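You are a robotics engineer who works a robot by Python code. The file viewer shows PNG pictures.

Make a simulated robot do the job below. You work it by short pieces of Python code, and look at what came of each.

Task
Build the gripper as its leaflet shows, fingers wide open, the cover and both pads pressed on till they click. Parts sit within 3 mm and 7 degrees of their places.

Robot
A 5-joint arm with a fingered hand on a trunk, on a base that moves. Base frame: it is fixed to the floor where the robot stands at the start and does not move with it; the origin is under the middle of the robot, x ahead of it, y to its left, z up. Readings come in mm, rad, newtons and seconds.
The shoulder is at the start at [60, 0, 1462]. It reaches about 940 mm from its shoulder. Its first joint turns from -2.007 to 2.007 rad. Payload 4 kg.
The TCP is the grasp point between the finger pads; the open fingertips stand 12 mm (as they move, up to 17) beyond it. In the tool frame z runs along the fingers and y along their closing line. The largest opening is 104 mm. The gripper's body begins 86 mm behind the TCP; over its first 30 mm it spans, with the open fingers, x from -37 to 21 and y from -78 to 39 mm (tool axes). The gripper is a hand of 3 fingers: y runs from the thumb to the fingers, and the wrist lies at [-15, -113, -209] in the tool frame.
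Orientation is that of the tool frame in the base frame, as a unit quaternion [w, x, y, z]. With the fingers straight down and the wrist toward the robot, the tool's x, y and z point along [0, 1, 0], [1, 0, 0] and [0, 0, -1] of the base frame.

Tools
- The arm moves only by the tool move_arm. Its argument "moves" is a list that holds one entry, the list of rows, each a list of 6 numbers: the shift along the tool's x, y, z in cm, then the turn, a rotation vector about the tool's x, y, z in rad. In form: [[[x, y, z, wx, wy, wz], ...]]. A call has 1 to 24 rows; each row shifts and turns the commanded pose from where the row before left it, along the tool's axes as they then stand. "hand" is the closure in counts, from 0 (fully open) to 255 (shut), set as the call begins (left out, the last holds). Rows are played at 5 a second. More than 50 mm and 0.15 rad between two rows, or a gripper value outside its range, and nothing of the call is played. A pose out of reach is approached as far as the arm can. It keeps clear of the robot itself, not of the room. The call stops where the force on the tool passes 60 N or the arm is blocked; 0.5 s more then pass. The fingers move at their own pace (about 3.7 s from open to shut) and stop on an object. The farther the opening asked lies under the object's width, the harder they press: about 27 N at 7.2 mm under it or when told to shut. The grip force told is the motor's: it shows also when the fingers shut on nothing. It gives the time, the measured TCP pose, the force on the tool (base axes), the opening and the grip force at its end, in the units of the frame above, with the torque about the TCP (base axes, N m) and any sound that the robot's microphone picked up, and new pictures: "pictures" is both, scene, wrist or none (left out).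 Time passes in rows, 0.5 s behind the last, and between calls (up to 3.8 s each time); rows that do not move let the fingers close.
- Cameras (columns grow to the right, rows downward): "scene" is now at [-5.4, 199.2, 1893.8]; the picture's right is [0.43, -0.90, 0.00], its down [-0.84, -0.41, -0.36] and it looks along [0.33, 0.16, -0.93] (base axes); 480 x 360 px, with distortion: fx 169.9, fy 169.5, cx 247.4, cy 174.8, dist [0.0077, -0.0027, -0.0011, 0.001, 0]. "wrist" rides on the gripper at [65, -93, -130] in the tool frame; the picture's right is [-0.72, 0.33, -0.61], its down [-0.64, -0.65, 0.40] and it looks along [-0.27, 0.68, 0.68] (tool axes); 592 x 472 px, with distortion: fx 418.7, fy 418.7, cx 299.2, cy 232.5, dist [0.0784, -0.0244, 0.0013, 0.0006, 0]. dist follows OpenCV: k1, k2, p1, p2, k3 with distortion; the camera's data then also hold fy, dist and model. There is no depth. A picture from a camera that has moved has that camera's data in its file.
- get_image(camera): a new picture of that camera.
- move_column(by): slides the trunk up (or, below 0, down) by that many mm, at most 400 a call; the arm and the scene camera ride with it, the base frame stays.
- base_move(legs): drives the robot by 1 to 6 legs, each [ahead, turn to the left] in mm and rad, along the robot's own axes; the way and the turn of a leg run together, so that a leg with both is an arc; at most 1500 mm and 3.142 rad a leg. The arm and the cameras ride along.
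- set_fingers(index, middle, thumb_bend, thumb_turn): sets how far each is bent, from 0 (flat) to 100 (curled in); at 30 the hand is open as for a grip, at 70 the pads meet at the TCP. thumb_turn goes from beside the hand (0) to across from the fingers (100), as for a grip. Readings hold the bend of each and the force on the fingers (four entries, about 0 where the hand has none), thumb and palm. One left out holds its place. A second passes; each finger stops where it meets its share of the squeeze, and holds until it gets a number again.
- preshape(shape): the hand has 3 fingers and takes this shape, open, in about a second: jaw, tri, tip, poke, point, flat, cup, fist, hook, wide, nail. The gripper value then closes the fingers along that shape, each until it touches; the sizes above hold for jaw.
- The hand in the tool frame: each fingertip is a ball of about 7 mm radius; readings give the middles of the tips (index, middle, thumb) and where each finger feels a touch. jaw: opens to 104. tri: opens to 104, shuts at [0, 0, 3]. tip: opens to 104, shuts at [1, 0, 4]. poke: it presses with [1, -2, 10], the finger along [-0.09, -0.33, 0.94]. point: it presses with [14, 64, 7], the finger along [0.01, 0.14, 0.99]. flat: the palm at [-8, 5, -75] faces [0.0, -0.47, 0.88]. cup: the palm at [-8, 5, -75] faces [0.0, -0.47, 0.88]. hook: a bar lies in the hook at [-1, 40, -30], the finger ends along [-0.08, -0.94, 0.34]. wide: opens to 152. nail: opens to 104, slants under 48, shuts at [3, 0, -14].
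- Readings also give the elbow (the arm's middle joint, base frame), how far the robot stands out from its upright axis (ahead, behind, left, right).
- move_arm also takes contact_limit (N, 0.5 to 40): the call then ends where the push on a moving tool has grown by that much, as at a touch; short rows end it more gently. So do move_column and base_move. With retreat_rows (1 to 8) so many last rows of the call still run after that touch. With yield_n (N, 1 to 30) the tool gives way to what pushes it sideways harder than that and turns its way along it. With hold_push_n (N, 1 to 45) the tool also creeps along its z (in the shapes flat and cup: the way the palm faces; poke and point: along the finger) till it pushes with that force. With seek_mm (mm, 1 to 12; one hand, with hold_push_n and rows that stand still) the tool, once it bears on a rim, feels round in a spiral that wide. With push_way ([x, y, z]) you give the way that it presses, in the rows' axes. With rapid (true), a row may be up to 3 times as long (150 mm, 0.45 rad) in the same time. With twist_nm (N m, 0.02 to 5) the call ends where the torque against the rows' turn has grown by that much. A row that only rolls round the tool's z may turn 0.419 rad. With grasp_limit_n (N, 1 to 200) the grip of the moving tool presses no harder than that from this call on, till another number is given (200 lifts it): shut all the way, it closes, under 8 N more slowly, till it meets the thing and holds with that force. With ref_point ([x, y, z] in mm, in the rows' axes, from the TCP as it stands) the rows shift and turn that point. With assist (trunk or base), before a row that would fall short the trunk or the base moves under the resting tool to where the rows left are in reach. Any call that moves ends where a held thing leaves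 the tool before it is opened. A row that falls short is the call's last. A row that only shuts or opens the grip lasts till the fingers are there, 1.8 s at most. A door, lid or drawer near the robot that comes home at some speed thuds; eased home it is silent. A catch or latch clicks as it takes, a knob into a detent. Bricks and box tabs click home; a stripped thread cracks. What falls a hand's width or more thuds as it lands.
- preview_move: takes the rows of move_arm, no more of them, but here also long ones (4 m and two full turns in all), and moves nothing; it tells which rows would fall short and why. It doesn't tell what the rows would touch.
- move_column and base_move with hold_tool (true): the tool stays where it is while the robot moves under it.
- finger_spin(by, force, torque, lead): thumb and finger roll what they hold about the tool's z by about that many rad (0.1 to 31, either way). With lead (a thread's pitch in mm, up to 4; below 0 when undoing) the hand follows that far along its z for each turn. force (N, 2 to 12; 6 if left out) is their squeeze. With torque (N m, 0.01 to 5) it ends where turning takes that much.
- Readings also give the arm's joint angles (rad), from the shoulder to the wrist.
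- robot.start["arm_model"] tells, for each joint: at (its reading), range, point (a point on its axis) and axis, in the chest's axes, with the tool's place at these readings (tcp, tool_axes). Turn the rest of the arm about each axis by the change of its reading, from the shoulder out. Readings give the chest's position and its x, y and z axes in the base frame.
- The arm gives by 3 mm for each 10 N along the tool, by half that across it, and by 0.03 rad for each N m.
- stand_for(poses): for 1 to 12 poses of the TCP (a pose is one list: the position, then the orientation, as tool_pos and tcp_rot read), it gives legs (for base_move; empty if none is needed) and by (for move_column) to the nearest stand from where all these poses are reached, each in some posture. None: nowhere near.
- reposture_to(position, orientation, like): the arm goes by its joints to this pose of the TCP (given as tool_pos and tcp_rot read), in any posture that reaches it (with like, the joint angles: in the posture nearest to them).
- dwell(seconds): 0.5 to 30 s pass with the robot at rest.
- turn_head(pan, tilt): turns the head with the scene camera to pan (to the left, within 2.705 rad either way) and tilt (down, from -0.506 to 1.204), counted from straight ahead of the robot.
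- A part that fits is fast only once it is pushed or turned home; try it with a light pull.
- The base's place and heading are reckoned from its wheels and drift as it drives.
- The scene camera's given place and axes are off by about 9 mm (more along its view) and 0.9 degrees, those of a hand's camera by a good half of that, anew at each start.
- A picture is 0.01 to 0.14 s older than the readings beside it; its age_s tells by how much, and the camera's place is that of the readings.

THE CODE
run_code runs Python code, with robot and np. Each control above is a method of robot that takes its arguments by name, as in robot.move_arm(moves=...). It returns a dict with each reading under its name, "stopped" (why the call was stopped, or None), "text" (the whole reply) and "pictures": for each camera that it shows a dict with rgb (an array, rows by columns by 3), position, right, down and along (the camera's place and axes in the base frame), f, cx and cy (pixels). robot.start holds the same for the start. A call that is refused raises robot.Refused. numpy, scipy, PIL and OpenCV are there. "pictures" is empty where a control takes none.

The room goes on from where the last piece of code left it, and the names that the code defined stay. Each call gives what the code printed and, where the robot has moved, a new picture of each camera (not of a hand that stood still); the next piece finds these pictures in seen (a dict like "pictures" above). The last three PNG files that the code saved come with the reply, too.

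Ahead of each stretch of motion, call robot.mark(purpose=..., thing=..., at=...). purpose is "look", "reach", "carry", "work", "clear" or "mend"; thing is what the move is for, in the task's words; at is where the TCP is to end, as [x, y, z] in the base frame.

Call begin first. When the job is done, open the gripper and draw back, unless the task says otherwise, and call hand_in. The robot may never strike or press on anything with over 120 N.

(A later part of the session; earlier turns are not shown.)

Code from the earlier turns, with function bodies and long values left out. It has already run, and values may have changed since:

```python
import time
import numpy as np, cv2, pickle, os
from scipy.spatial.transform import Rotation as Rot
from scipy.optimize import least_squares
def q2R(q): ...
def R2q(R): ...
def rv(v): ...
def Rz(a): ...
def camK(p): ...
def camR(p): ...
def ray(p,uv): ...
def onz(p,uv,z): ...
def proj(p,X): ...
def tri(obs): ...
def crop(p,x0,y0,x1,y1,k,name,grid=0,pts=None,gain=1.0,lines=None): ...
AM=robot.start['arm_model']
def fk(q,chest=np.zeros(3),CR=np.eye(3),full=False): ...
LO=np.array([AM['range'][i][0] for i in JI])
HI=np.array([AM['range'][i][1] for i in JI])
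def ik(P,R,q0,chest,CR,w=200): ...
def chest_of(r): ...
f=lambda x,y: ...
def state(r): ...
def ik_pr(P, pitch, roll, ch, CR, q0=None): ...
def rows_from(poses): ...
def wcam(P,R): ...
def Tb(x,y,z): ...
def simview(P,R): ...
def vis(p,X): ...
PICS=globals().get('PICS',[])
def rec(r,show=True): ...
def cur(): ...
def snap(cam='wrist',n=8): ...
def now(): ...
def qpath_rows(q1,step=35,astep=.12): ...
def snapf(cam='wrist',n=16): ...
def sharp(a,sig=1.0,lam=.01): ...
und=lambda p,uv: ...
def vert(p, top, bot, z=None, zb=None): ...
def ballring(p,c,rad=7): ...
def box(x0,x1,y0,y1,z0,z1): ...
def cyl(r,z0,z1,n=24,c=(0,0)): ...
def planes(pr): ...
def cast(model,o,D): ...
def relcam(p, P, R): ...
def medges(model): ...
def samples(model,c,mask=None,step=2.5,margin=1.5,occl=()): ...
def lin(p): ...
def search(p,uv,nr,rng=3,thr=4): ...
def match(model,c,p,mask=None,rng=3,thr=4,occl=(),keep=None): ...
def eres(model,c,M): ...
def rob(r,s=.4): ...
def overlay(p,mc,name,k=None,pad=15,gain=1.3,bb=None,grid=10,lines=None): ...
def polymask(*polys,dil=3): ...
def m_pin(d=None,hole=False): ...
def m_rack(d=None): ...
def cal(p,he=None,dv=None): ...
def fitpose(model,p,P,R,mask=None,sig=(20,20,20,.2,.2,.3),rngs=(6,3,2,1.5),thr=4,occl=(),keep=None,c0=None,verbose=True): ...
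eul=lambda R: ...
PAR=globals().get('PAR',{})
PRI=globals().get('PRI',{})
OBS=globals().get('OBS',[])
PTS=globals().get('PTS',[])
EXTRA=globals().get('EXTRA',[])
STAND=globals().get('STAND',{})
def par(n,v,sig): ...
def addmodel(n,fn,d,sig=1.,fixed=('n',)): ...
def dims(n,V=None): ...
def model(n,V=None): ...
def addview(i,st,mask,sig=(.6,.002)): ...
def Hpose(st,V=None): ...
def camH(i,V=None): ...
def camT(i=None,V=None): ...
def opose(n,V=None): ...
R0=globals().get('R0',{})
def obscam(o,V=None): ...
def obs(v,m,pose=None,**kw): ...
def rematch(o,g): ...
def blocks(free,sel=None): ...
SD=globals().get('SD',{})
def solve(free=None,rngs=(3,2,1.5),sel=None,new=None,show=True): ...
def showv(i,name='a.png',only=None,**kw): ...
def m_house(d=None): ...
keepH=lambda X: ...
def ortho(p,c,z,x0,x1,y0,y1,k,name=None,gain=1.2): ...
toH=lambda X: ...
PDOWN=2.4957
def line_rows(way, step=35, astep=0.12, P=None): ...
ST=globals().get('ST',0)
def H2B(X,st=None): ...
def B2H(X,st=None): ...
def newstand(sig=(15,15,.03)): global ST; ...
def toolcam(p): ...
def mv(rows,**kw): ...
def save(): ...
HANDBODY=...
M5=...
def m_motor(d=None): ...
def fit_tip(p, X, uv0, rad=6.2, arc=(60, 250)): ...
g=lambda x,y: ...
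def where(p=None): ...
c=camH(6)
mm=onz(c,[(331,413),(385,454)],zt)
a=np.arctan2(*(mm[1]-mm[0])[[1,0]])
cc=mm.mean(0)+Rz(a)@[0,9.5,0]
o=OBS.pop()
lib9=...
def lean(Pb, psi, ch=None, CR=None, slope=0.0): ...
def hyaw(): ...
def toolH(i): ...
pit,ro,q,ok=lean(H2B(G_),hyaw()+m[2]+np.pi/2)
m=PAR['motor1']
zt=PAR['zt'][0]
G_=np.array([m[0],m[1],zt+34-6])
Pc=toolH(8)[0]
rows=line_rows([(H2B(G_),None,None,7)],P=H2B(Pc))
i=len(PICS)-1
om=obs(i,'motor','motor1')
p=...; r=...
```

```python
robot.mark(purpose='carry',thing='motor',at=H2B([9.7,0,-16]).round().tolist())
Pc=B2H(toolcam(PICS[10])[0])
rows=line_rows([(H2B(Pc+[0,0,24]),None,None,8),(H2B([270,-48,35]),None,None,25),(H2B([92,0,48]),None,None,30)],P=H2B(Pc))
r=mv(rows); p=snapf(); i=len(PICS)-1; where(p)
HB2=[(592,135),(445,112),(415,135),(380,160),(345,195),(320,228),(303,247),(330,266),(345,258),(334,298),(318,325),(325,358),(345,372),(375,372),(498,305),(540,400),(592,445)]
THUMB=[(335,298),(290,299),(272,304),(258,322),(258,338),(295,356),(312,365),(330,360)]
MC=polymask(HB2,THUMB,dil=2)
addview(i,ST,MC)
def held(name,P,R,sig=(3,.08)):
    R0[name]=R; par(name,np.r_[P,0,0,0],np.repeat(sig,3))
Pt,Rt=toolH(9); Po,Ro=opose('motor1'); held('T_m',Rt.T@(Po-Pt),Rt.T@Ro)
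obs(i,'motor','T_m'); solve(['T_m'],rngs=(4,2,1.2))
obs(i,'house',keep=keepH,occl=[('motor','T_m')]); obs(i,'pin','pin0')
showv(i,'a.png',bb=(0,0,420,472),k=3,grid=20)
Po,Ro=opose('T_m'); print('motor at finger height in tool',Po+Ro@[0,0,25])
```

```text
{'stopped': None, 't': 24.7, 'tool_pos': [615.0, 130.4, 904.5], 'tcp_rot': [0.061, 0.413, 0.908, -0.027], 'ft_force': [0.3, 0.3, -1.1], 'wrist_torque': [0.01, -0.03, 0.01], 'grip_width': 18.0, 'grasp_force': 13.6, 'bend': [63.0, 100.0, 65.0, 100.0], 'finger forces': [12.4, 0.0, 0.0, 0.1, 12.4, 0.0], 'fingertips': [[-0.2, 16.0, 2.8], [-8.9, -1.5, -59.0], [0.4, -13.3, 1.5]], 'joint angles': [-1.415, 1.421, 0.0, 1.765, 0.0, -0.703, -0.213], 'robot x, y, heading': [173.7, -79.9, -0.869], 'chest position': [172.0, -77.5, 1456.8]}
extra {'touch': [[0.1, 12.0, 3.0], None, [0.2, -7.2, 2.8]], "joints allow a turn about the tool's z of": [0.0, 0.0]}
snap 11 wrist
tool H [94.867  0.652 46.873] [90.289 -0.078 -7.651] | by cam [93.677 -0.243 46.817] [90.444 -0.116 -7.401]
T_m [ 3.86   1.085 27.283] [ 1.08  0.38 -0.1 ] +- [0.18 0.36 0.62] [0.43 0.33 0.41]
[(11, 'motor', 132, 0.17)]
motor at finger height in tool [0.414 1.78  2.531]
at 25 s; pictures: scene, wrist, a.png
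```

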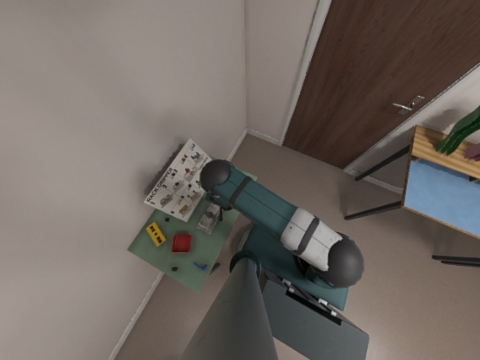

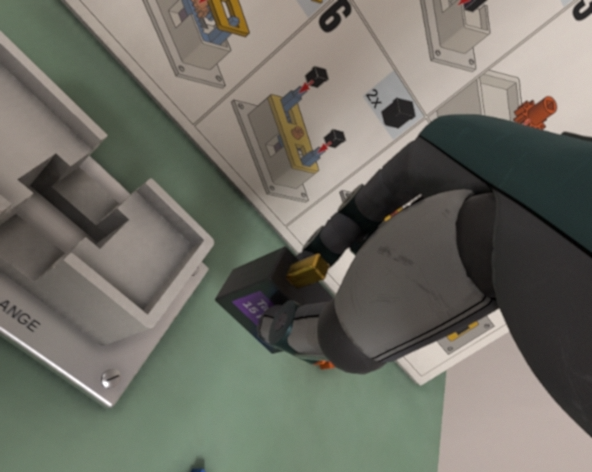

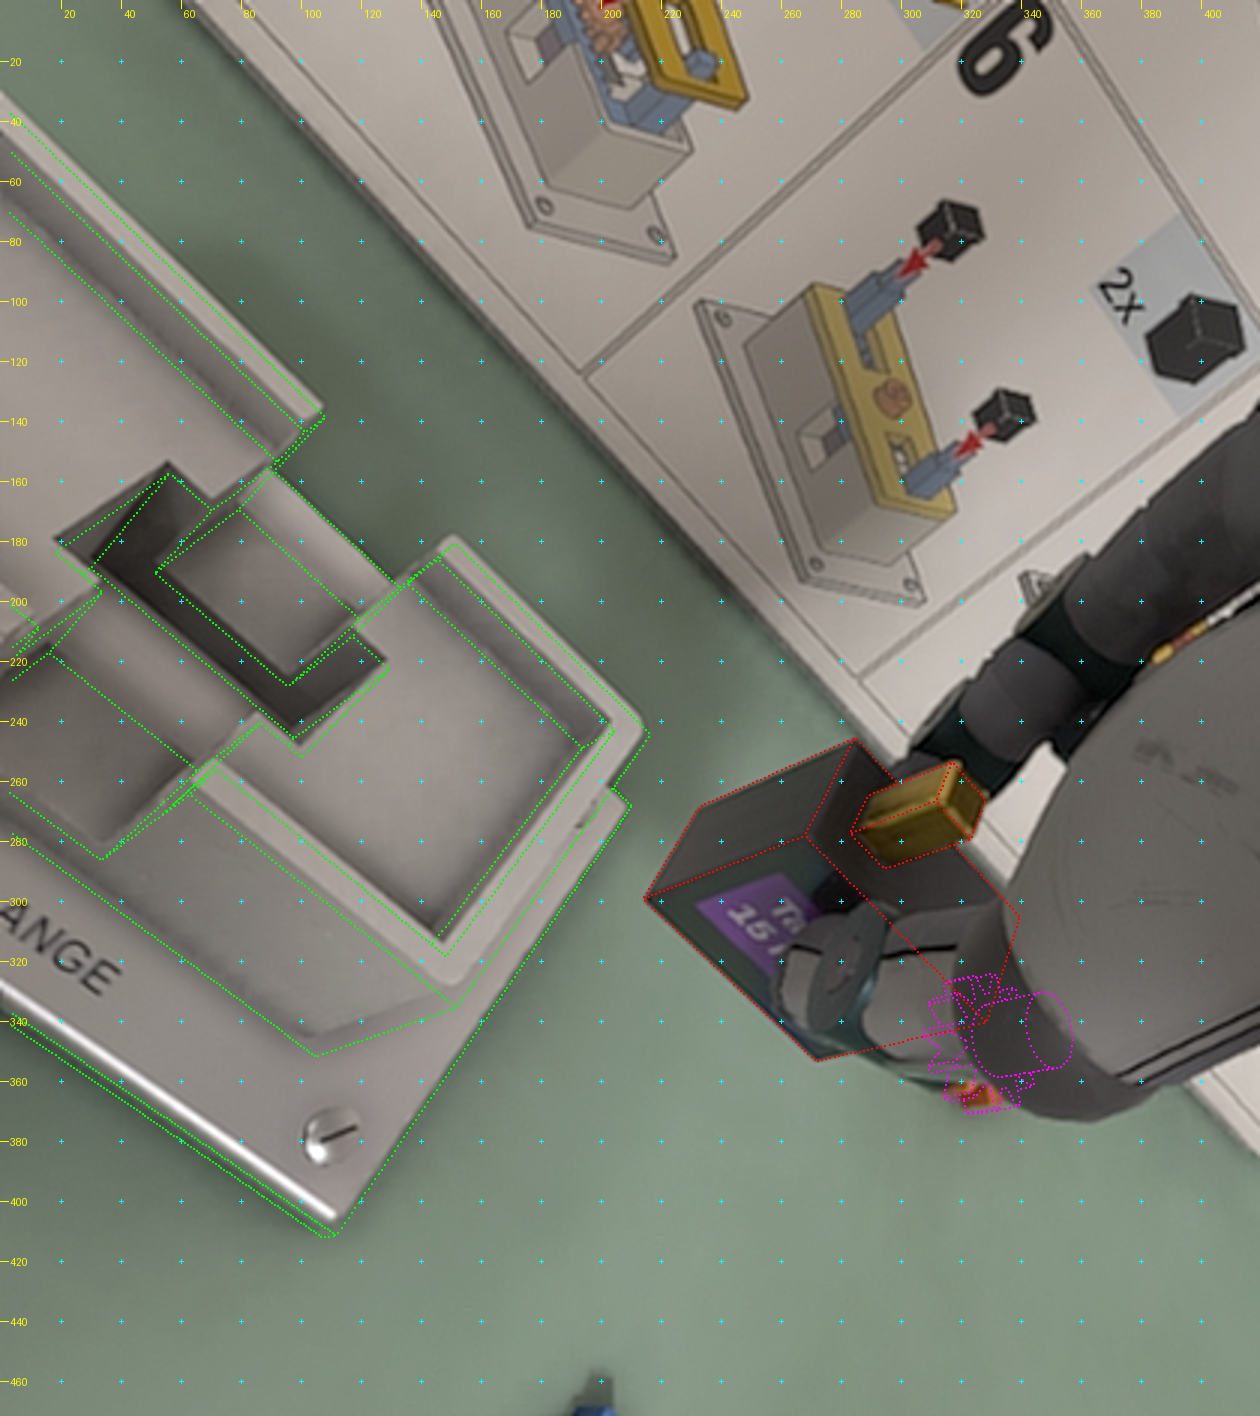

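```python
OBS.pop()
lib10=r'''
def hp(n):
    d=dims('house')
    return np.array(dict(inBR=(d['Li'],d['Wi'],0),inFR=(d['Li'],-d['Wi'],0),inBL=(-d['Li'],d['Wi'],0),inFL=(-d['Li'],-d['Wi'],0),pBL=(d['p0'],d['pw'],-d['fl']),pFL=(d['p0'],-d['pw'],-d['fl']),pBR=(d['p1'],d['pw'],-d['fl']),pFR=(d['p1'],-d['pw'],-d['fl']))[n])
def initpts(i,pts,free):
    X=np.array([hp(a) if isinstance(a,str) else a for a,_ in pts]);U=np.array([b for _,b in pts],float); off=np.cumsum([0]+[len(PAR[n]) for n in free])
    def unp(x): V=dict(PAR); V.update({n:x[off[k]:off[k+1]].copy() for k,n in enumerate(free)}); return V
    def F(x): V=unp(x); return np.concatenate([(proj(camH(i,V),X)-U).ravel()/.5]+[(V[n]-PRI[n][0])/PRI[n][1] for n in free])
    s=least_squares(F,np.concatenate([PAR[n] for n in free]),x_scale='jac'); PAR.update(unp(s.x)); print('init res',(proj(camH(i),X)-U).round(1).tolist())
def stand_needed(Ph,Rh,ysh):
    # where the shoulder must be (housing frame, on the lane y=ysh) to give the tool this pose
    ax=Rh@ROLLAX; az=np.arctan2(ax[1],ax[0]); w=Ph+Rh@WRIST; t=(w[1]-ysh)/np.sin(az)
    return np.array([w[0]-t*np.cos(az),ysh]),np.degrees(az),t,w[2]
def shoulderH():
    _,_,_,ch,CR=now(); return B2H(ch+CR@[60,0,0]),np.degrees(cur()['robot x, y, heading'][2]-hyaw())
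'''
open('lib10.py','w').write(lib10); exec(lib10)
P,R,pts=fk(AM['at'],full=True); ROLLAX=R.T@np.array(AM['axis'][6]); WRIST=R.T@(pts[3]-P)
initpts(11,[('inBR',(203.5,240)),('inFR',(146.3,313.5)),('pBL',(55.3,153)),('pFL',(17,179)),('pBR',(128.3,219.3))],['dv11'])
PTS[3].append((11,(194,125))); PTS[4].append((11,(285.5,226.3)))
solve(['dv11'],rngs=(2,),show=False)
solve(rngs=(3,),new=[],show=False); solve(rngs=(2,1.2))
showv(11,'a.png',bb=(0,100,350,380),k=4,grid=20)
Pt,Rt=toolH(11); Po,Ro=opose('T_m'); print('motor in H',Pt+Rt@Po,eul(Rt@Ro)); print(shoulderH())
```

```text
init res [[-0.1, -0.4], [0.6, 0.7], [-0.1, 0.2], [-0.2, 0.2], [-0.1, -0.4]]
he [-1.157  5.62  -9.074] [ 0.16  0.19 -0.29] +- [0.77 0.78 1.18] [0.14 0.11 0.13]
zh [857.013] [1.113]
zt [-54.546] [0.808]
st0 [554.796 200.735] -49.67 +- [1.62 1.06] 0.2
d_house {'Li': 61.74, 'Wi': 24.24, 'Lo': 67.18, 'Wo': 28.8, 'fl': 10.21, 'p0': -10.31, 'p1': 29.97, 'pw': 10.3, 'n0': -3.01, 'n1': 22.6, 'nd': 34.26, 'H': 45.68, 'FL': 86.84, 'FW': 47.34, 'FT': 4.88}
d_motor {'L': 19.41, 'W': 9.57, 'H': 34.63, 'sx': -9.94, 's': 3.64, 'sh': 15.56, 'sa': 0}
d_pin {'ro': 16.95, 'rr': 11.55, 't': 9.58, 'rh': 9.09, 'H': 27.29, 'w0': 2.36, 'w1': 0.88, 'n': 12, 's': 4.3}
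d_rack {'a': 5.82, 'b': 8.77, 'Hp': 42.19, 'pa': 3.15, 'pb': 5.91, 'Ht': 57.83, 't': 8.79, 'yb': 23.71, 'yr': 17.76, 'yt': 12.84, 'x1': 70.74, 'xf': 8.05, 't0': 13.01, 'pitch': 7.78, 'w0': 2.51, 'w1': 0.69}
dv1 [ 0.076 -0.021 -0.059] [ 0.    0.03 -0.  ] +- [0.54 0.51 0.55] [0.09 0.08 0.09]
dv3 [-0.073  0.023 -0.27 ] [0.01 0.15 0.03] +- [0.54 0.51 0.48] [0.08 0.08 0.09]
motor0 [243.879 -21.28 ] -27.39 +- [0.86 0.74] 0.31
rackR0 [ 162.515 -119.233] 83.63 +- [0.65 0.78] 0.23
pin0 [202.986  71.812] -4.05 +- [0.73 0.83] 0.25
st1 [552.11  203.141] -49.36 +- [1.2 1. ] 0.19
dv5 [-0.192 -0.138 -0.326] [ 0.04  0.11 -0.04] +- [0.44 0.43 0.42] [0.09 0.08 0.09]
dv6 [-0.165 -0.06   0.464] [ 0.02 -0.02 -0.02] +- [0.37 0.39 0.37] [0.08 0.08 0.07]
motor1 [309.339 -59.29 ] -26.1 +- [1.09 0.78] 0.19
dv8 [ 0.241  0.409 -0.141] [ 0.05 -0.02  0.04] +- [0.4  0.43 0.37] [0.08 0.09 0.08]
dv9 [0.169 0.313 0.466] [-0.01  0.01  0.04] +- [0.45 0.42 0.41] [0.1 0.1 0.1]
dv11 [-0.045 -0.524 -0.133] [-0.06 -0.04 -0.01] +- [0.53 0.5  0.4 ] [0.08 0.08 0.09]
T_m [ 3.968  0.346 27.126] [1.02 0.25 0.06] +- [0.74 1.12 1.27] [0.46 0.34 0.45]
[(3, 'house', 546, 0.08), (3, 'motor', 53, 0.27), (3, 'rack', 226, 0.12), (1, 'house', 211, 0.16), (1, 'pin', 141, 0.17), (3, 'pin', 50, 0.16), (5, 'pin', 160, 0.17), (5, 'motor', 140, 0.15), (6, 'pin', 200, 0.17), (6, 'motor', 158, 0.15), (6, 'rack', 26, 0.16), (8, 'motor', 158, 0.1), (8, 'pin', 123, 0.24), (9, 'motor', 131, 0.15), (11, 'motor', 136, 0.17), (11, 'house', 763, 0.13)]
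motor in H [95.098 -0.552 19.978] [-0.052  0.311 -1.407]
(array([  25.4  , -471.666,  599.787]), np.float64(-0.42835244320088944))
at 25 s; pictures: a.png
```

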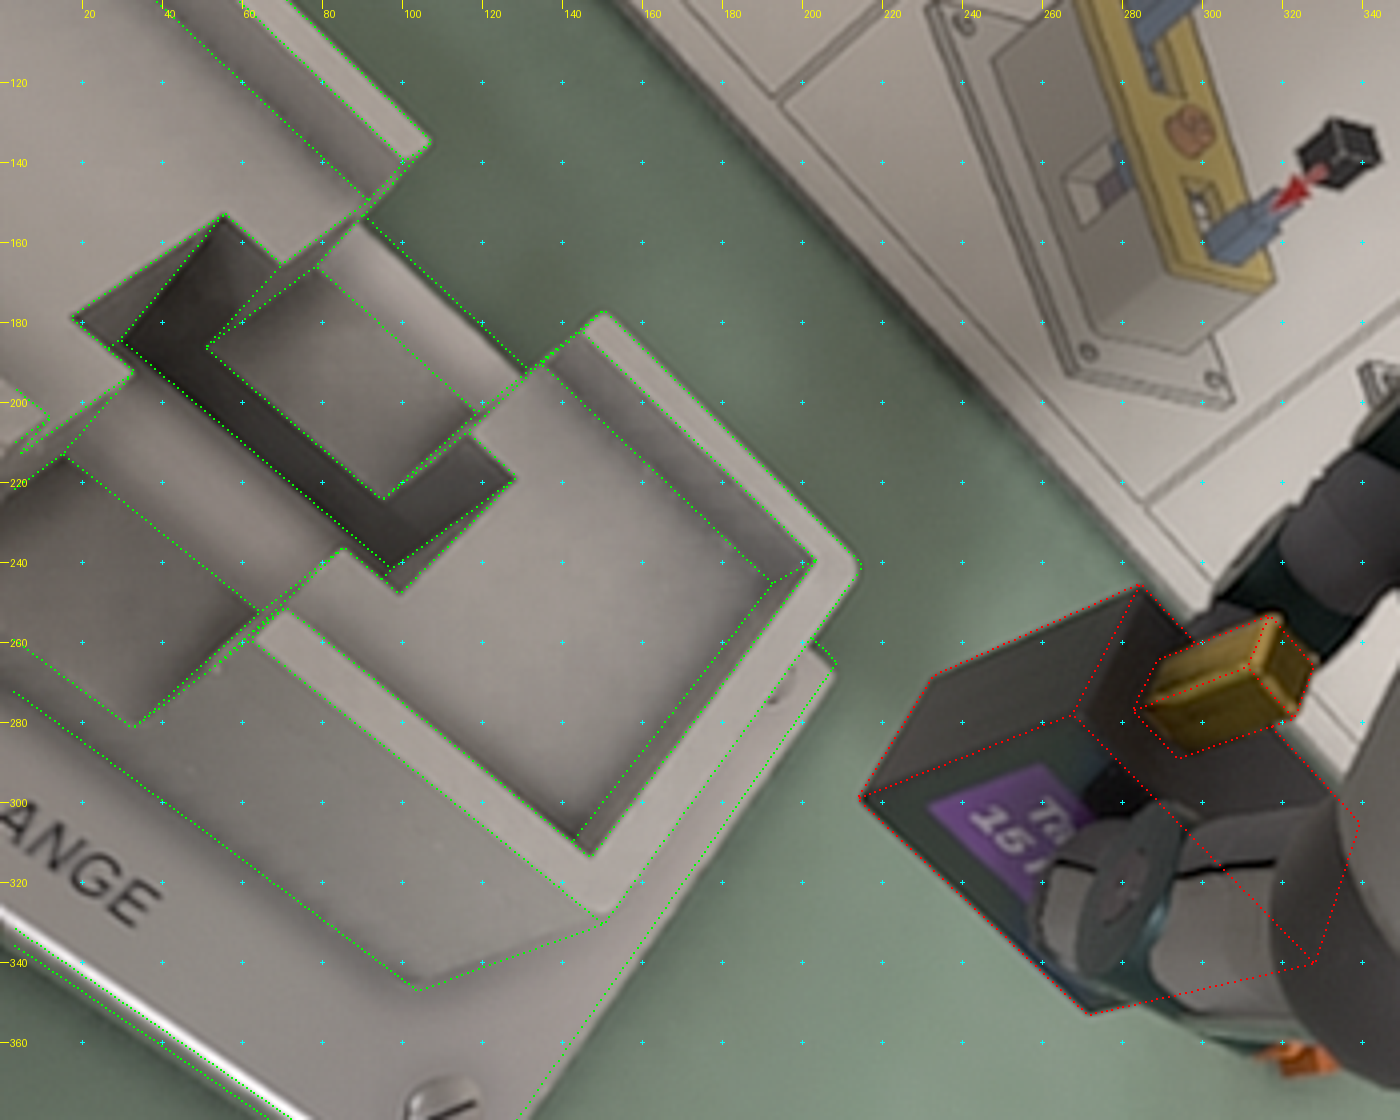

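```python
EXTRA.append((['T_m'],lambda V:np.array([((opose('T_m',V)[0]+opose('T_m',V)[1]@[0,0,25])[1]-2.2)/.6])))
r=rec(robot.base_move(legs=[[-85,0]])); newstand((6,6,.01))
p=snapf(); i=len(PICS)-1; addview(i,ST,MC,sig=(1.5,.003)); where(p)
obs(i,'motor','T_m'); obs(i,'house',keep=keepH,occl=[('motor','T_m')])
solve(['st%d'%ST,'dv%d'%i],rngs=(8,4,2),show=False); solve(rngs=(1.5,),show=False)
showv(i,'a.png',bb=(0,100,400,472),k=3,grid=20)
def report(i,T):
    Pt,Rt=toolH(i); Po,Ro=opose(T); print('he',PAR['he'][:3],np.degrees(PAR['he'][3:]),'dv',PAR['dv%d'%i][:3],'tool',Pt,'\npart in H',Pt+Rt@Po,eul(Rt@Ro),[(o['m'],len(o['M']['I']),float(np.median(np.abs(eres(model(o['m']),obscam(o),o['M']))).round(2))) for o in OBS if o['v']==i and len(o['M']['I'])]); return Pt+Rt@Po,Rt@Ro
report(i,'T_m');print(shoulderH())
```

```text
pic 12 scene
{'stopped': None, 't': 26.3, 'tool_pos': [560.7, 193.2, 903.9], 'tcp_rot': [0.06, 0.413, 0.908, -0.027], 'ft_force': [0.1, 0.3, -0.6], 'wrist_torque': [0.0, 0.0, -0.03], 'grip_width': 18.0, 'grasp_force': 13.6, 'bend': [63.0, 100.0, 65.0, 100.0], 'finger forces': [12.4, 0.0, 0.0, 0.1, 12.3, 0.0], 'fingertips': [[-0.2, 16.0, 2.8], [-8.9, -1.5, -59.0], [0.4, -13.3, 1.5]], 'joint angles': [-1.417, 1.421, 0.0, 1.765, 0.0, -0.703, -0.213], 'robot x, y, heading': [118.2, -14.6, -0.867], 'chest position': [119.3, -15.5, 1455.1]}
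extra {'touch': [[0.3, 11.8, 3.9], None, [0.2, -8.4, 2.6]]}
snap 13 wrist
tool H [13.138  0.044 46.887] [90.447 -0.03  -7.547] | by cam [12.401 -0.48  47.004] [90.494 -0.054 -7.382]
he [-0.959  5.357 -8.291] [ 0.172  0.156 -0.277] dv [-0.035 -0.035  0.596] tool [12.108 -1.421 47.87 ] 
part in H [11.794 -0.143 19.901] [-0.185  0.4   -1.415] [('motor', 151, 0.2), ('house', 895, 0.14)]
(array([ -54.351, -472.364,  598.545]), np.float64(-0.13186472128894738))
at 26 s; pictures: scene, wrist, a.png
```

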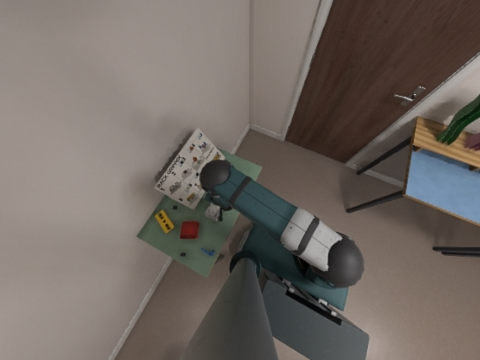

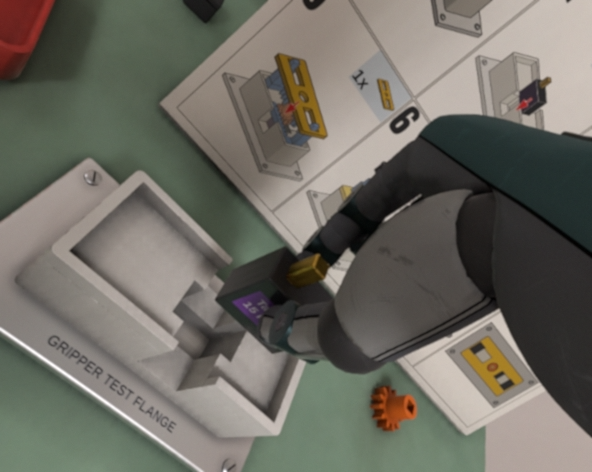

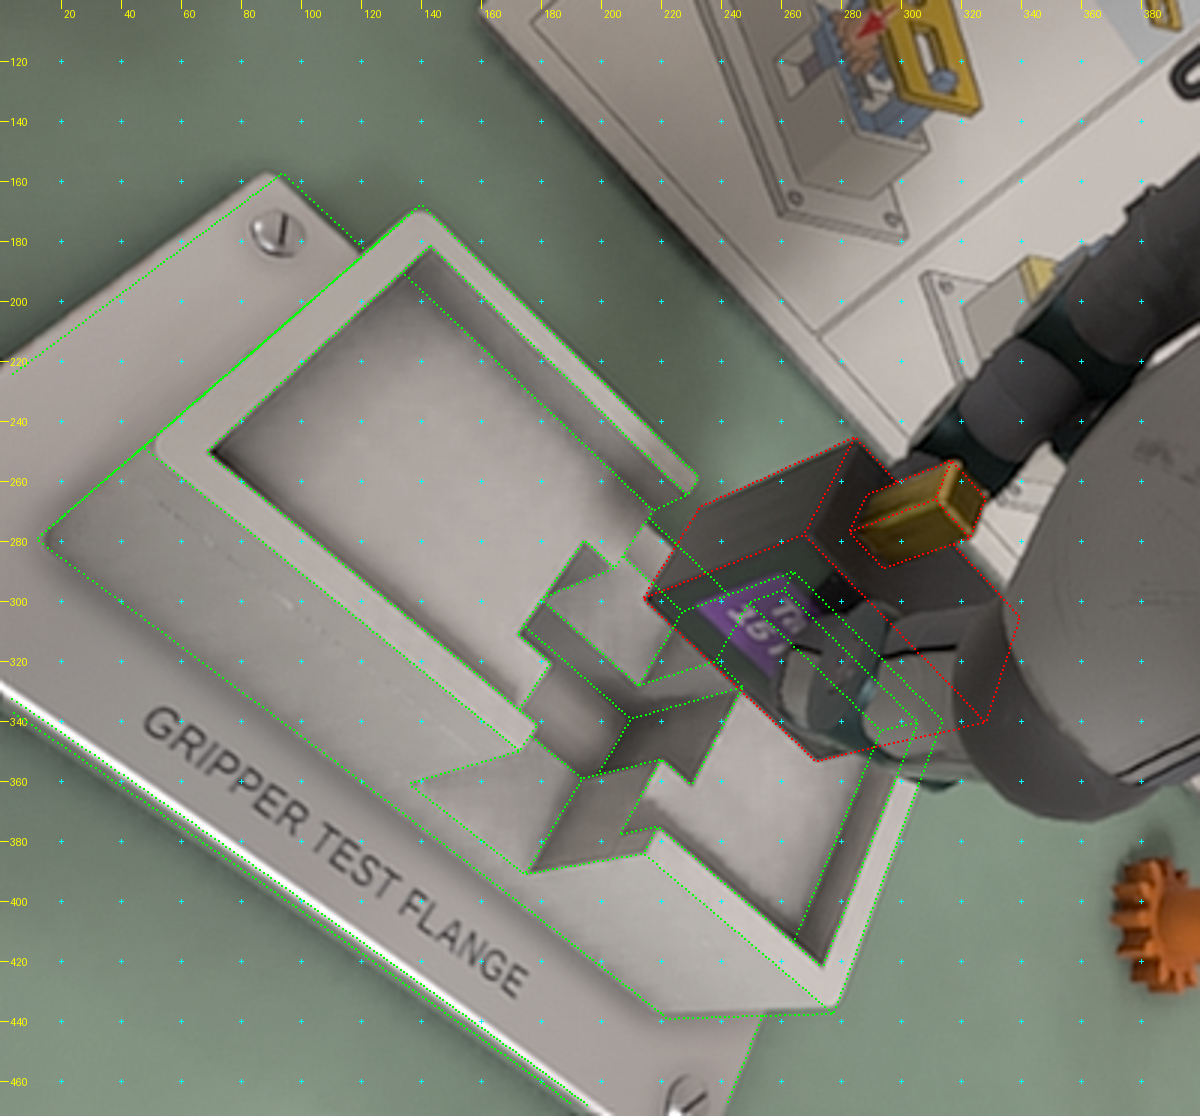

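```python
lib11=r'''
def part_rows(i,T,targets,yaw,wyaw=.5,Rt_goal=None,keepR=False,pt=(0,0,0),astep=.12):
    # rows that bring the held part T (its point pt) through targets [(xyz in H, step)], level and at this yaw, from the fitted pose of view i
    P,R,q,ch,CR=now(); PHs,RHs=Hpose(ST); Pt,Rt=toolH(i); Po,Ro=opose(T); Po=Po+Ro@np.array(pt,float); Pf,Rf=fk(q,ch,CR)
    Pb=PHs+RHs@Pt; dR=RHs@Rt@Rf.T; off=Pb-Pf; Rg=RHs@(Rz(yaw) if Rt_goal is None else Rt_goal); way=[]; pr=(q[1:4].sum(),q[4])
    for X,st in targets:
        def f(qq):
            p,r=fk(qq,ch,CR); r=dR@r; e=Rot.from_matrix(r@Ro@Rg.T).as_rotvec()
            return np.r_[p+off+r@Po-H2B(X),(np.array([qq[1:4].sum()-pr[0],qq[4]-pr[1]])*100 if keepR else e*[5,5,5*wyaw])]
        s=least_squares(f,q); q=s.x; p,r=fk(q,ch,CR); way.append((p+off,q[1:4].sum(),q[4],st))
    print('part will stand at',eul(RHs.T@dR@r@Ro),'tool',B2H(way[-1][0]))
    return line_rows(way,P=Pb,astep=astep)
def look(mask,objs,rngs=(4,2,1.2),sig=(1.,.003),free=(),name='a.png',**kw):
    p=snapf(); i=len(PICS)-1; addview(i,ST,mask,sig=sig); where(p)
    for m,n in objs: obs(i,m,n,occl=[o for o in objs if o!=(m,n)],**(dict(keep=keepH) if m=='house' else {}))
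    solve(['dv%d'%i]+list(free),rngs=rngs,show=False); showv(i,name,**kw); return i
'''
open('lib11.py','w').write(lib11); exec(lib11)
rows=part_rows(13,'T_m',[((9.85,0,-6),7)],0)
r=mv(rows)
i=look(MC,[('motor','T_m'),('house',None)],bb=(160,220,350,400),k=6); report(i,'T_m'); print(dims('house'))
```

```text
part will stand at [0.201 0.07  0.011] tool [10.014 -1.973 21.929]
{'stopped': None, 't': 27.6, 'tool_pos': [559.0, 194.7, 877.9], 'tcp_rot': [0.066, 0.411, 0.909, -0.016], 'ft_force': [-0.5, -0.3, -1.1], 'wrist_torque': [-0.01, 0.0, 0.01], 'grip_width': 18.0, 'grasp_force': 13.6, 'bend': [63.0, 100.0, 65.0, 100.0], 'finger forces': [12.4, 0.0, 0.0, 0.1, 12.4, 0.0], 'fingertips': [[-0.2, 16.0, 2.8], [-8.9, -1.5, -59.0], [0.4, -13.3, 1.5]], 'joint angles': [-1.421, 1.504, 0.0, 1.696, 0.0, -0.742, -0.213], 'robot x, y, heading': [118.2, -14.7, -0.867], 'chest position': [118.2, -14.9, 1454.1]}
extra {'touch': [[-0.5, 12.0, 3.6], None, [-0.1, -7.9, 2.7]], "joints allow a turn about the tool's z of": [0.0, 0.0]}
snap 14 wrist
tool H [11.016 -1.266 21.345] [90.98  -1.442 -7.655] | by cam [ 9.106 -1.606 21.666] [90.906 -1.334 -7.66 ]
Traceback (most recent call last):
  File "code32", line 22, in <module>
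    i=look(MC,[('motor','T_m'),('house',None)],bb=(160,220,350,400),k=6); report(i,'T_m'); print(dims('house'))
                                                                          ~~~~~~^^^^^^^^^
  File "code31", line 9, in report
    Pt,Rt=toolH(i); Po,Ro=opose(T); print('he',PAR['he'][:3],np.degrees(PAR['he'][3:]),'dv',PAR['dv%d'%i][:3],'tool',Pt,'\npart in H',Pt+Rt@Po,eul(Rt@Ro),[(o['m'],len(o['M']['I']),float(np.median(np.abs(eres(model(o['m']),obscam(o),o['M']))).round(2))) for o in OBS if o['v']==i and len(o['M']['I'])]); return Pt+Rt@Po,Rt@Ro
                                                                                                                                                                                                                                                                                               ~^^^^^
KeyError: 'M'
at 28 s; pictures: scene, wrist, a.png
```

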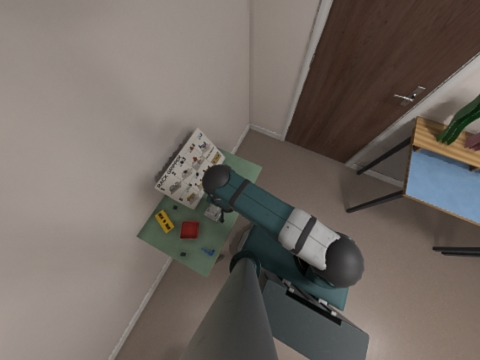

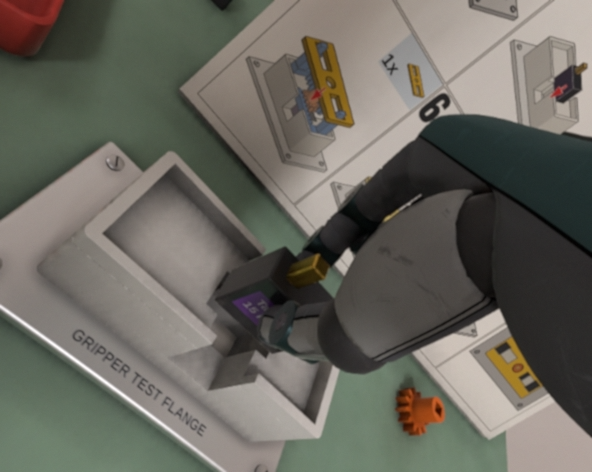

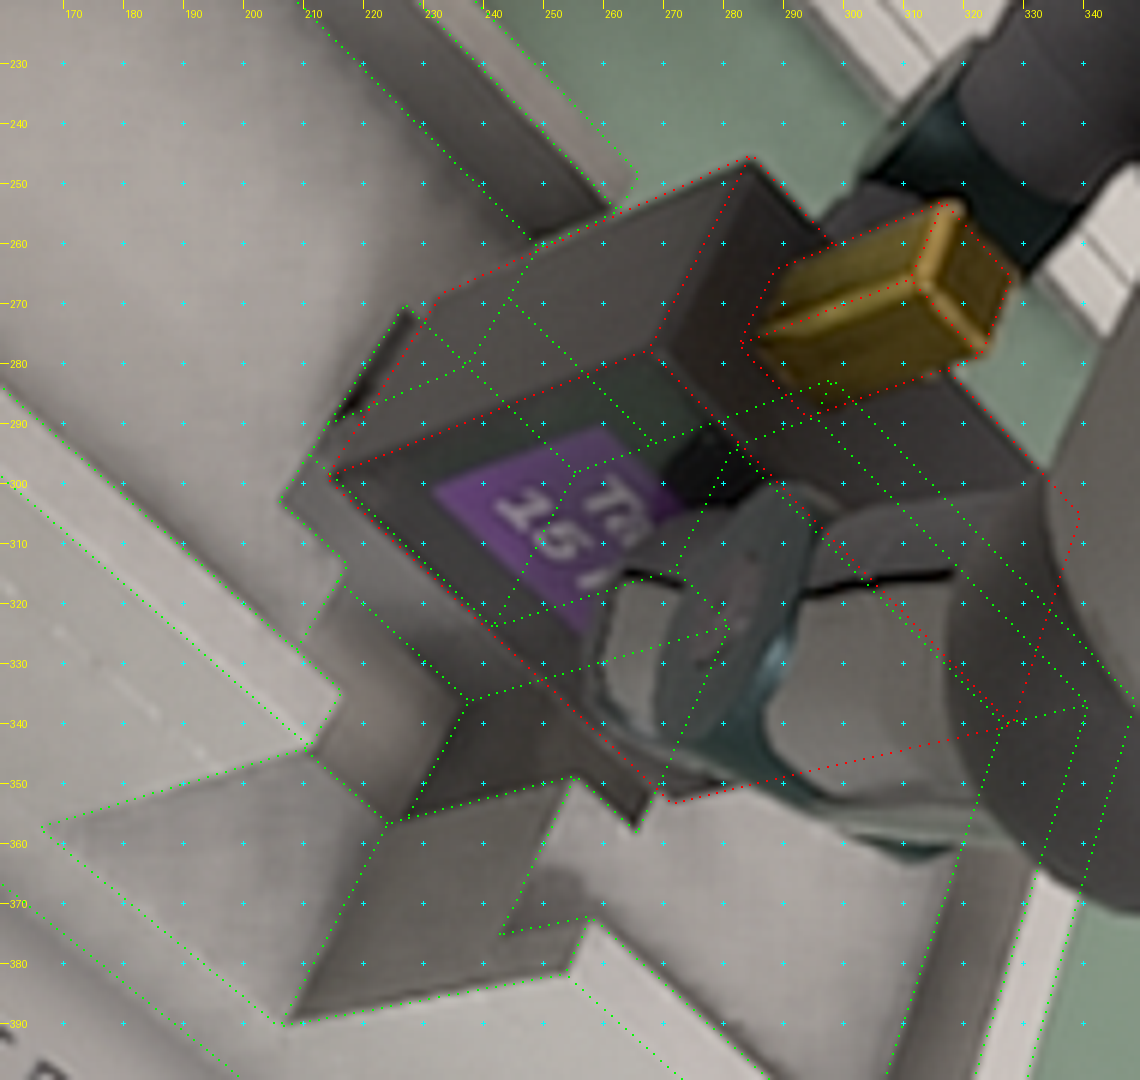

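```python
def report(i,T):
    for o in OBS:
        if 'M' not in o: rematch(o,1.5)
    Pt,Rt=toolH(i); Po,Ro=opose(T); print('he',PAR['he'][:3],np.degrees(PAR['he'][3:]),'dv',PAR['dv%d'%i][:3],'tool',Pt,'\npart in H',Pt+Rt@Po,eul(Rt@Ro),[(o['m'],len(o['M']['I']),float(np.median(np.abs(eres(model(o['m']),obscam(o),o['M']))).round(2))) for o in OBS if o['v']==i and len(o['M']['I'])]); return Pt+Rt@Po,Rt@Ro
report(14,'T_m'); obs(13,'pin','pin0'); obs(14,'pin','pin0'); t0=time.time(); solve(rngs=(2,1.2),new=OBS[-4:],show=False); report(14,'T_m'); print(time.time()-t0,dims('house'),dims('motor'))
for i in STAND:
    p=PICS[i]; r_=p['r']; P,R,q=state(r_); T=toolH(i)[0]; print(i,B2H(P,STAND[i])-T,B2H(toolcam(p)[0],STAND[i])-T,B2H(fk(q,np.array(r_['chest position']),np.array(r_['chest axes']).T)[0],STAND[i])-T)
```

```text
he [-0.959  5.357 -8.291] [ 0.172  0.156 -0.277] dv [ 0.668 -0.874  1.427] tool [ 9.49  -1.723 22.573] 
part in H [ 9.25   0.128 -5.364] [ 0.099  0.235 -0.24 ] [('motor', 164, 0.33), ('house', 843, 0.18)]
he [-0.899  5.507 -8.032] [ 0.208  0.135 -0.266] dv [ 0.172 -0.224  1.082] tool [ 9.364 -1.874 22.704] 
part in H [ 9.213  0.064 -5.21 ] [-0.168 -0.074  0.021] [('motor', 161, 0.29), ('house', 845, 0.18), ('pin', 149, 0.24)]
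12.669657707214355 {'Li': 61.83652262463514, 'Wi': 24.257445000271037, 'Lo': 67.19846169591945, 'Wo': 28.814917192850118, 'fl': 10.211003405836827, 'p0': -10.351662938079603, 'p1': 29.96088038391772, 'pw': 10.33185967345165, 'n0': -3.0301034511650955, 'n1': 22.63421108885577, 'nd': 34.27567161281464, 'H': 45.678946138762036, 'FL': 86.84025649258358, 'FW': 47.34225752756414, 'FT': 4.876249075035782} {'L': 19.389363420562244, 'W': 9.563727542535952, 'H': 34.75962431178433, 'sx': -9.858679603520608, 's': 3.6453634601515046, 'sh': 15.616438043925768, 'sa': 0}
1 [-0.526 -0.179 -1.248] [-0.171  0.051  0.407] [-0.976 -1.772  0.533]
3 [ 0.329 -0.447  0.04 ] [0.411 0.155 0.412] [-0.392 -1.41   0.971]
5 [0.487 0.791 1.213] [0.193 0.427 0.722] [-0.572  0.533  1.08 ]
6 [1.473 0.626 0.007] [ 0.124  0.102 -0.314] [-0.053  1.261  1.433]
8 [2.219 1.322 0.818] [ 0.216 -0.614  0.402] [-0.342  1.93   1.423]
9 [ 2.101  0.875 -0.153] [ 0.314 -0.294 -0.349] [-0.109  1.281  0.958]
11 [0.456 1.476 0.049] [-0.73   0.578 -0.007] [-0.899  1.53   0.771]
13 [ 1.638  0.37  -0.555] [ 0.901 -0.156 -0.438] [ 1.409  1.024 -1.021]
14 [ 1.995  0.31  -1.199] [ 0.085 -0.028 -0.877] [ 1.33   1.249 -2.238]
at 28 s; pictures: none, as the robot has not moved
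```

```python
rows=part_rows(14,'T_m',[((9.85,0,-7.5),3),((9.85,0,-14),2.5),((9.85,0,-41),5),((9.85,0,-47),2)],0,keepR=True)
r=mv(rows,contact_limit=4)
i=look(MC,[('motor','T_m'),('house',None)],bb=(160,200,380,400),k=5); report(i,'T_m')
```

```text
part will stand at [-0.244 -0.074  0.021] tool [  9.999  -1.938 -19.086]
{'stopped': None, 't': 30.7, 'tool_pos': [560.7, 196.2, 836.2], 'tcp_rot': [0.067, 0.412, 0.909, -0.016], 'ft_force': [0.0, -0.4, -0.3], 'wrist_torque': [0.01, 0.03, -0.04], 'grip_width': 18.1, 'grasp_force': 14.4, 'bend': [63.0, 100.0, 65.0, 100.0], 'finger forces': [13.3, 0.0, 0.1, 0.0, 12.6, 0.1], 'fingertips': [[-0.2, 16.0, 2.8], [-8.9, -1.5, -59.0], [0.4, -13.3, 1.5]], 'joint angles': [-1.419, 1.627, 0.0, 1.56, 0.0, -0.73, -0.215], 'robot x, y, heading': [118.2, -14.6, -0.867], 'chest position': [118.2, -15.0, 1454.2]}
extra {'touch': [[-0.1, 11.9, 3.1], None, [0.0, -9.0, 3.6]], "joints allow a turn about the tool's z of": [0.0, 0.0]}
snap 15 wrist
tool H [ 11.323   0.703 -20.195] [90.847 -1.496 -7.755] | by cam [ 10.447  -1.438 -19.851] [90.902 -1.439 -7.763]
he [-0.899  5.507 -8.032] [ 0.208  0.135 -0.266] dv [ 0.916 -1.566  1.377] tool [ 10.938  -1.442 -19.046] 
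part in H [ 10.697   0.548 -46.956] [0.052 0.095 0.131] [('motor', 48, 0.25), ('house', 901, 0.18)]
at 31 s; pictures: scene, wrist, a.png
```

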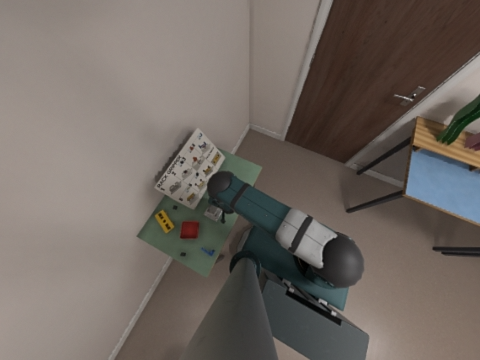

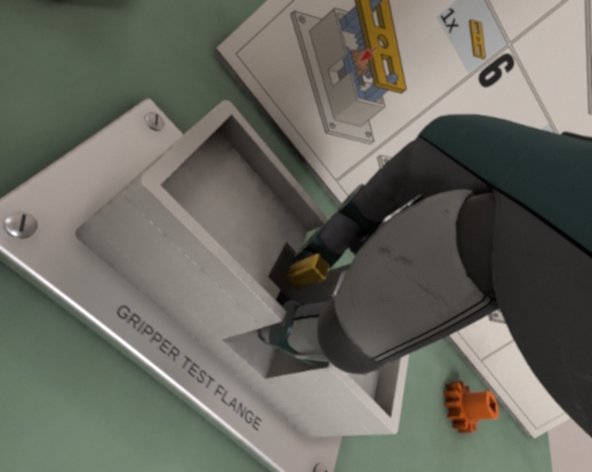

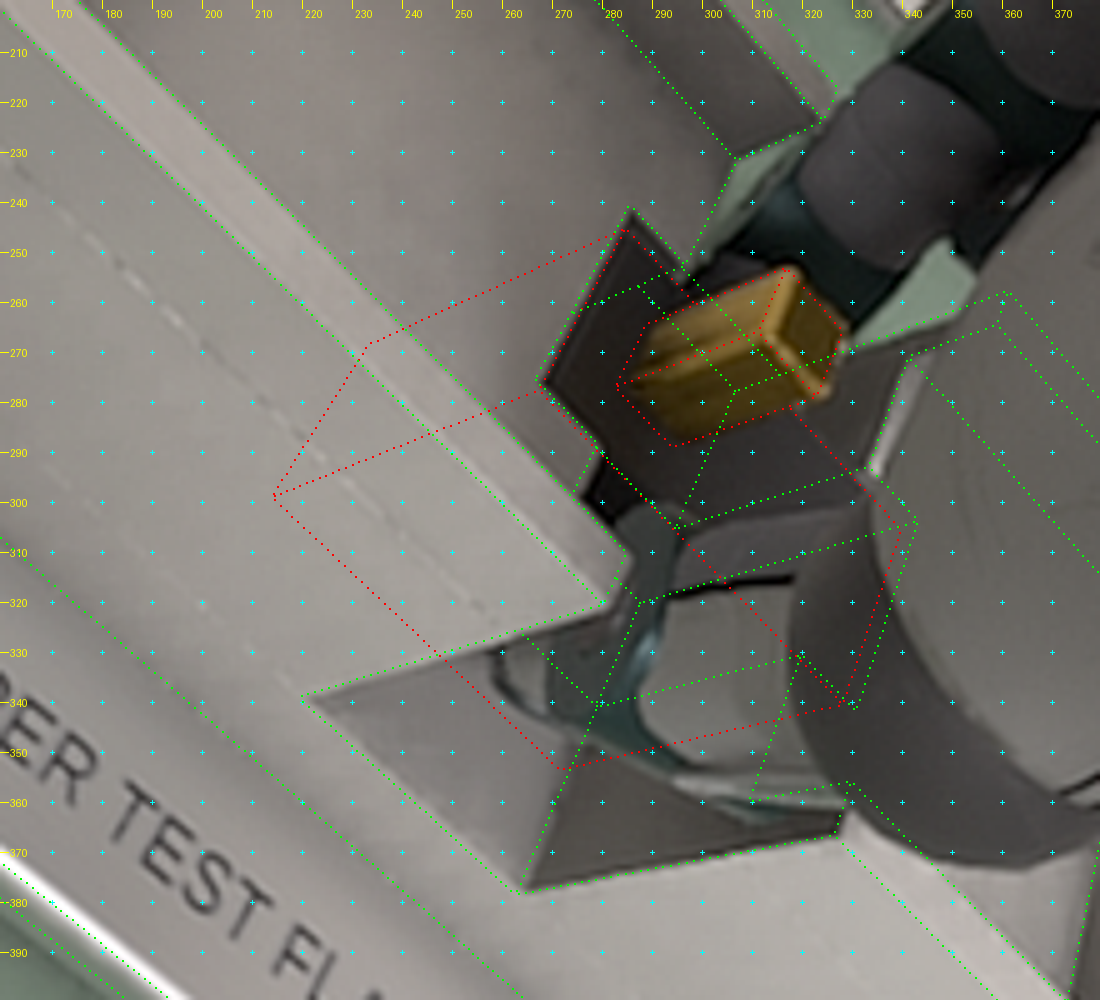

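```python
rows=part_rows(15,'T_m',[((10.2,0.2,-51),1)],0,keepR=True)
r=mv(rows,contact_limit=4)
i=look(MC,[('motor','T_m'),('house',None)],bb=(200,200,380,400),k=4); report(i,'T_m')
```

```text
part will stand at [0.104 0.095 0.131] tool [ 10.443  -1.79  -23.09 ]
{'stopped': "stopped in row 4: the force on the tool changed by as much as was asked; the commanded pose now lies on the row's line, as far along as the tool got", 't': 31.9, 'tool_pos': [559.5, 195.1, 836.5], 'tcp_rot': [0.067, 0.412, 0.909, -0.016], 'ft_force': [0.6, -1.4, 1.2], 'wrist_torque': [0.07, 0.0, -0.02], 'grip_width': 18.3, 'grasp_force': 14.4, 'bend': [63.0, 100.0, 65.0, 100.0], 'finger forces': [14.5, 0.0, 0.1, 0.0, 13.3, 0.1], 'fingertips': [[-0.2, 16.0, 2.8], [-8.9, -1.5, -59.0], [0.4, -13.3, 1.5]], 'joint angles': [-1.421, 1.628, 0.0, 1.559, 0.0, -0.73, -0.213], 'robot x, y, heading': [118.2, -14.7, -0.867], 'chest position': [118.1, -15.3, 1454.1]}
extra {'touch': [[0.0, 12.7, 3.4], None, [0.3, -7.9, 2.9]], "joints allow a turn about the tool's z of": [0.0, 0.0], 'stopped in row 4': "the force on the tool changed by as much as was asked; the commanded pose now lies on the row's line, as far along as the tool got"}
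snap 16 wrist
tool H [ 11.38   -0.924 -19.895] [90.847 -1.496 -7.755] | by cam [  9.816  -1.162 -20.247] [90.899 -1.491 -7.704]
he [-0.899  5.507 -8.032] [ 0.208  0.135 -0.266] dv [ 0.681 -1.064  1.075] tool [ 10.32   -1.144 -19.496] 
part in H [ 10.121   0.888 -47.403] [-0.091  0.019  0.215] [('motor', 44, 0.25), ('house', 832, 0.19)]
at 32 s; pictures: scene, wrist, a.png
```

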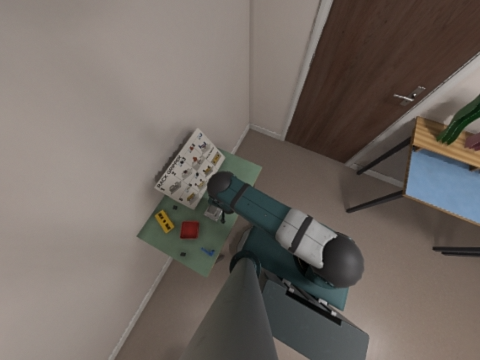

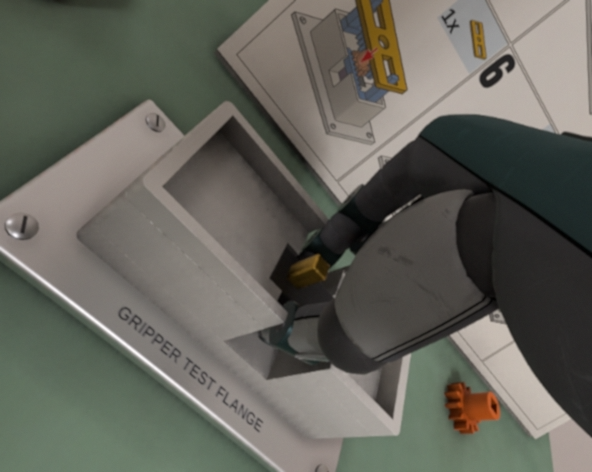

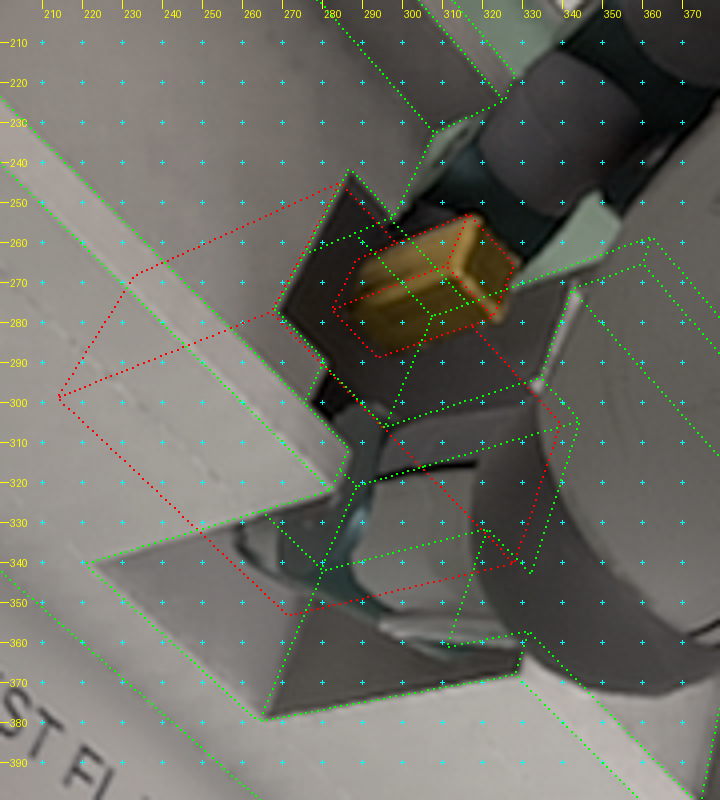

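```python
OBS[:]=[o for o in OBS if not(o['v'] in(15,16) and o['m']=='motor')]
Pc=toolH(16)[0]
robot.mark(purpose='clear',thing='motor',at=H2B([14,0,40]).round().tolist())
rows=[[0]*6]*3+line_rows([(H2B([10,-1,10]),None,None,10),(H2B([22,3,40]),PDOWN,-.15,17)],P=H2B(Pc))
r=mv(rows,hand=150)
M40=polymask(HANDBODY,HB2,[(365,165),(310,215),(292,255),(305,275),(345,255),(400,200)],[(320,320),(275,325),(245,340),(238,370),(300,402),(335,390)])
par('motorH',[9.85,0,-47,0],np.array([1,1,2,.03]))
i=look(M40,[('motor','motorH'),('house',None)],free=['motorH'],bb=(140,230,320,410),k=5); print(PAR['motorH'],SD['motorH'])
```

```text
{'stopped': None, 't': 34.8, 'tool_pos': [568.3, 188.5, 895.7], 'tcp_rot': [0.038, 0.445, 0.894, -0.023], 'ft_force': [0.5, -0.1, 0.4], 'wrist_torque': [-0.03, 0.01, 0.0], 'grip_width': 46.0, 'grasp_force': 0.1, 'bend': [53.0, 93.0, 53.0, 100.0], 'finger forces': [0.0, 0.0, 0.0, 0.0, 0.1, 0.1], 'fingertips': [[-0.7, 29.1, 4.2], [-9.5, -3.5, -46.4], [0.4, -30.1, 2.5]], 'joint angles': [-1.393, 1.442, 0.0, 1.726, 0.0, -0.672, -0.152], 'robot x, y, heading': [118.2, -14.6, -0.867], 'chest position': [118.1, -14.9, 1454.1]}
extra {"joints allow a turn about the tool's z of": [0.0, 0.0]}
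snap 17 wrist
tool H [22.113  1.483 39.305] [86.566  0.419 -5.076] | by cam [21.622  1.513 39.14 ] [86.635  0.352 -5.184]
[  9.856   0.503 -47.44    0.01 ] [0.342 0.491 0.932 0.009]
at 35 s; pictures: scene, wrist, a.png
```

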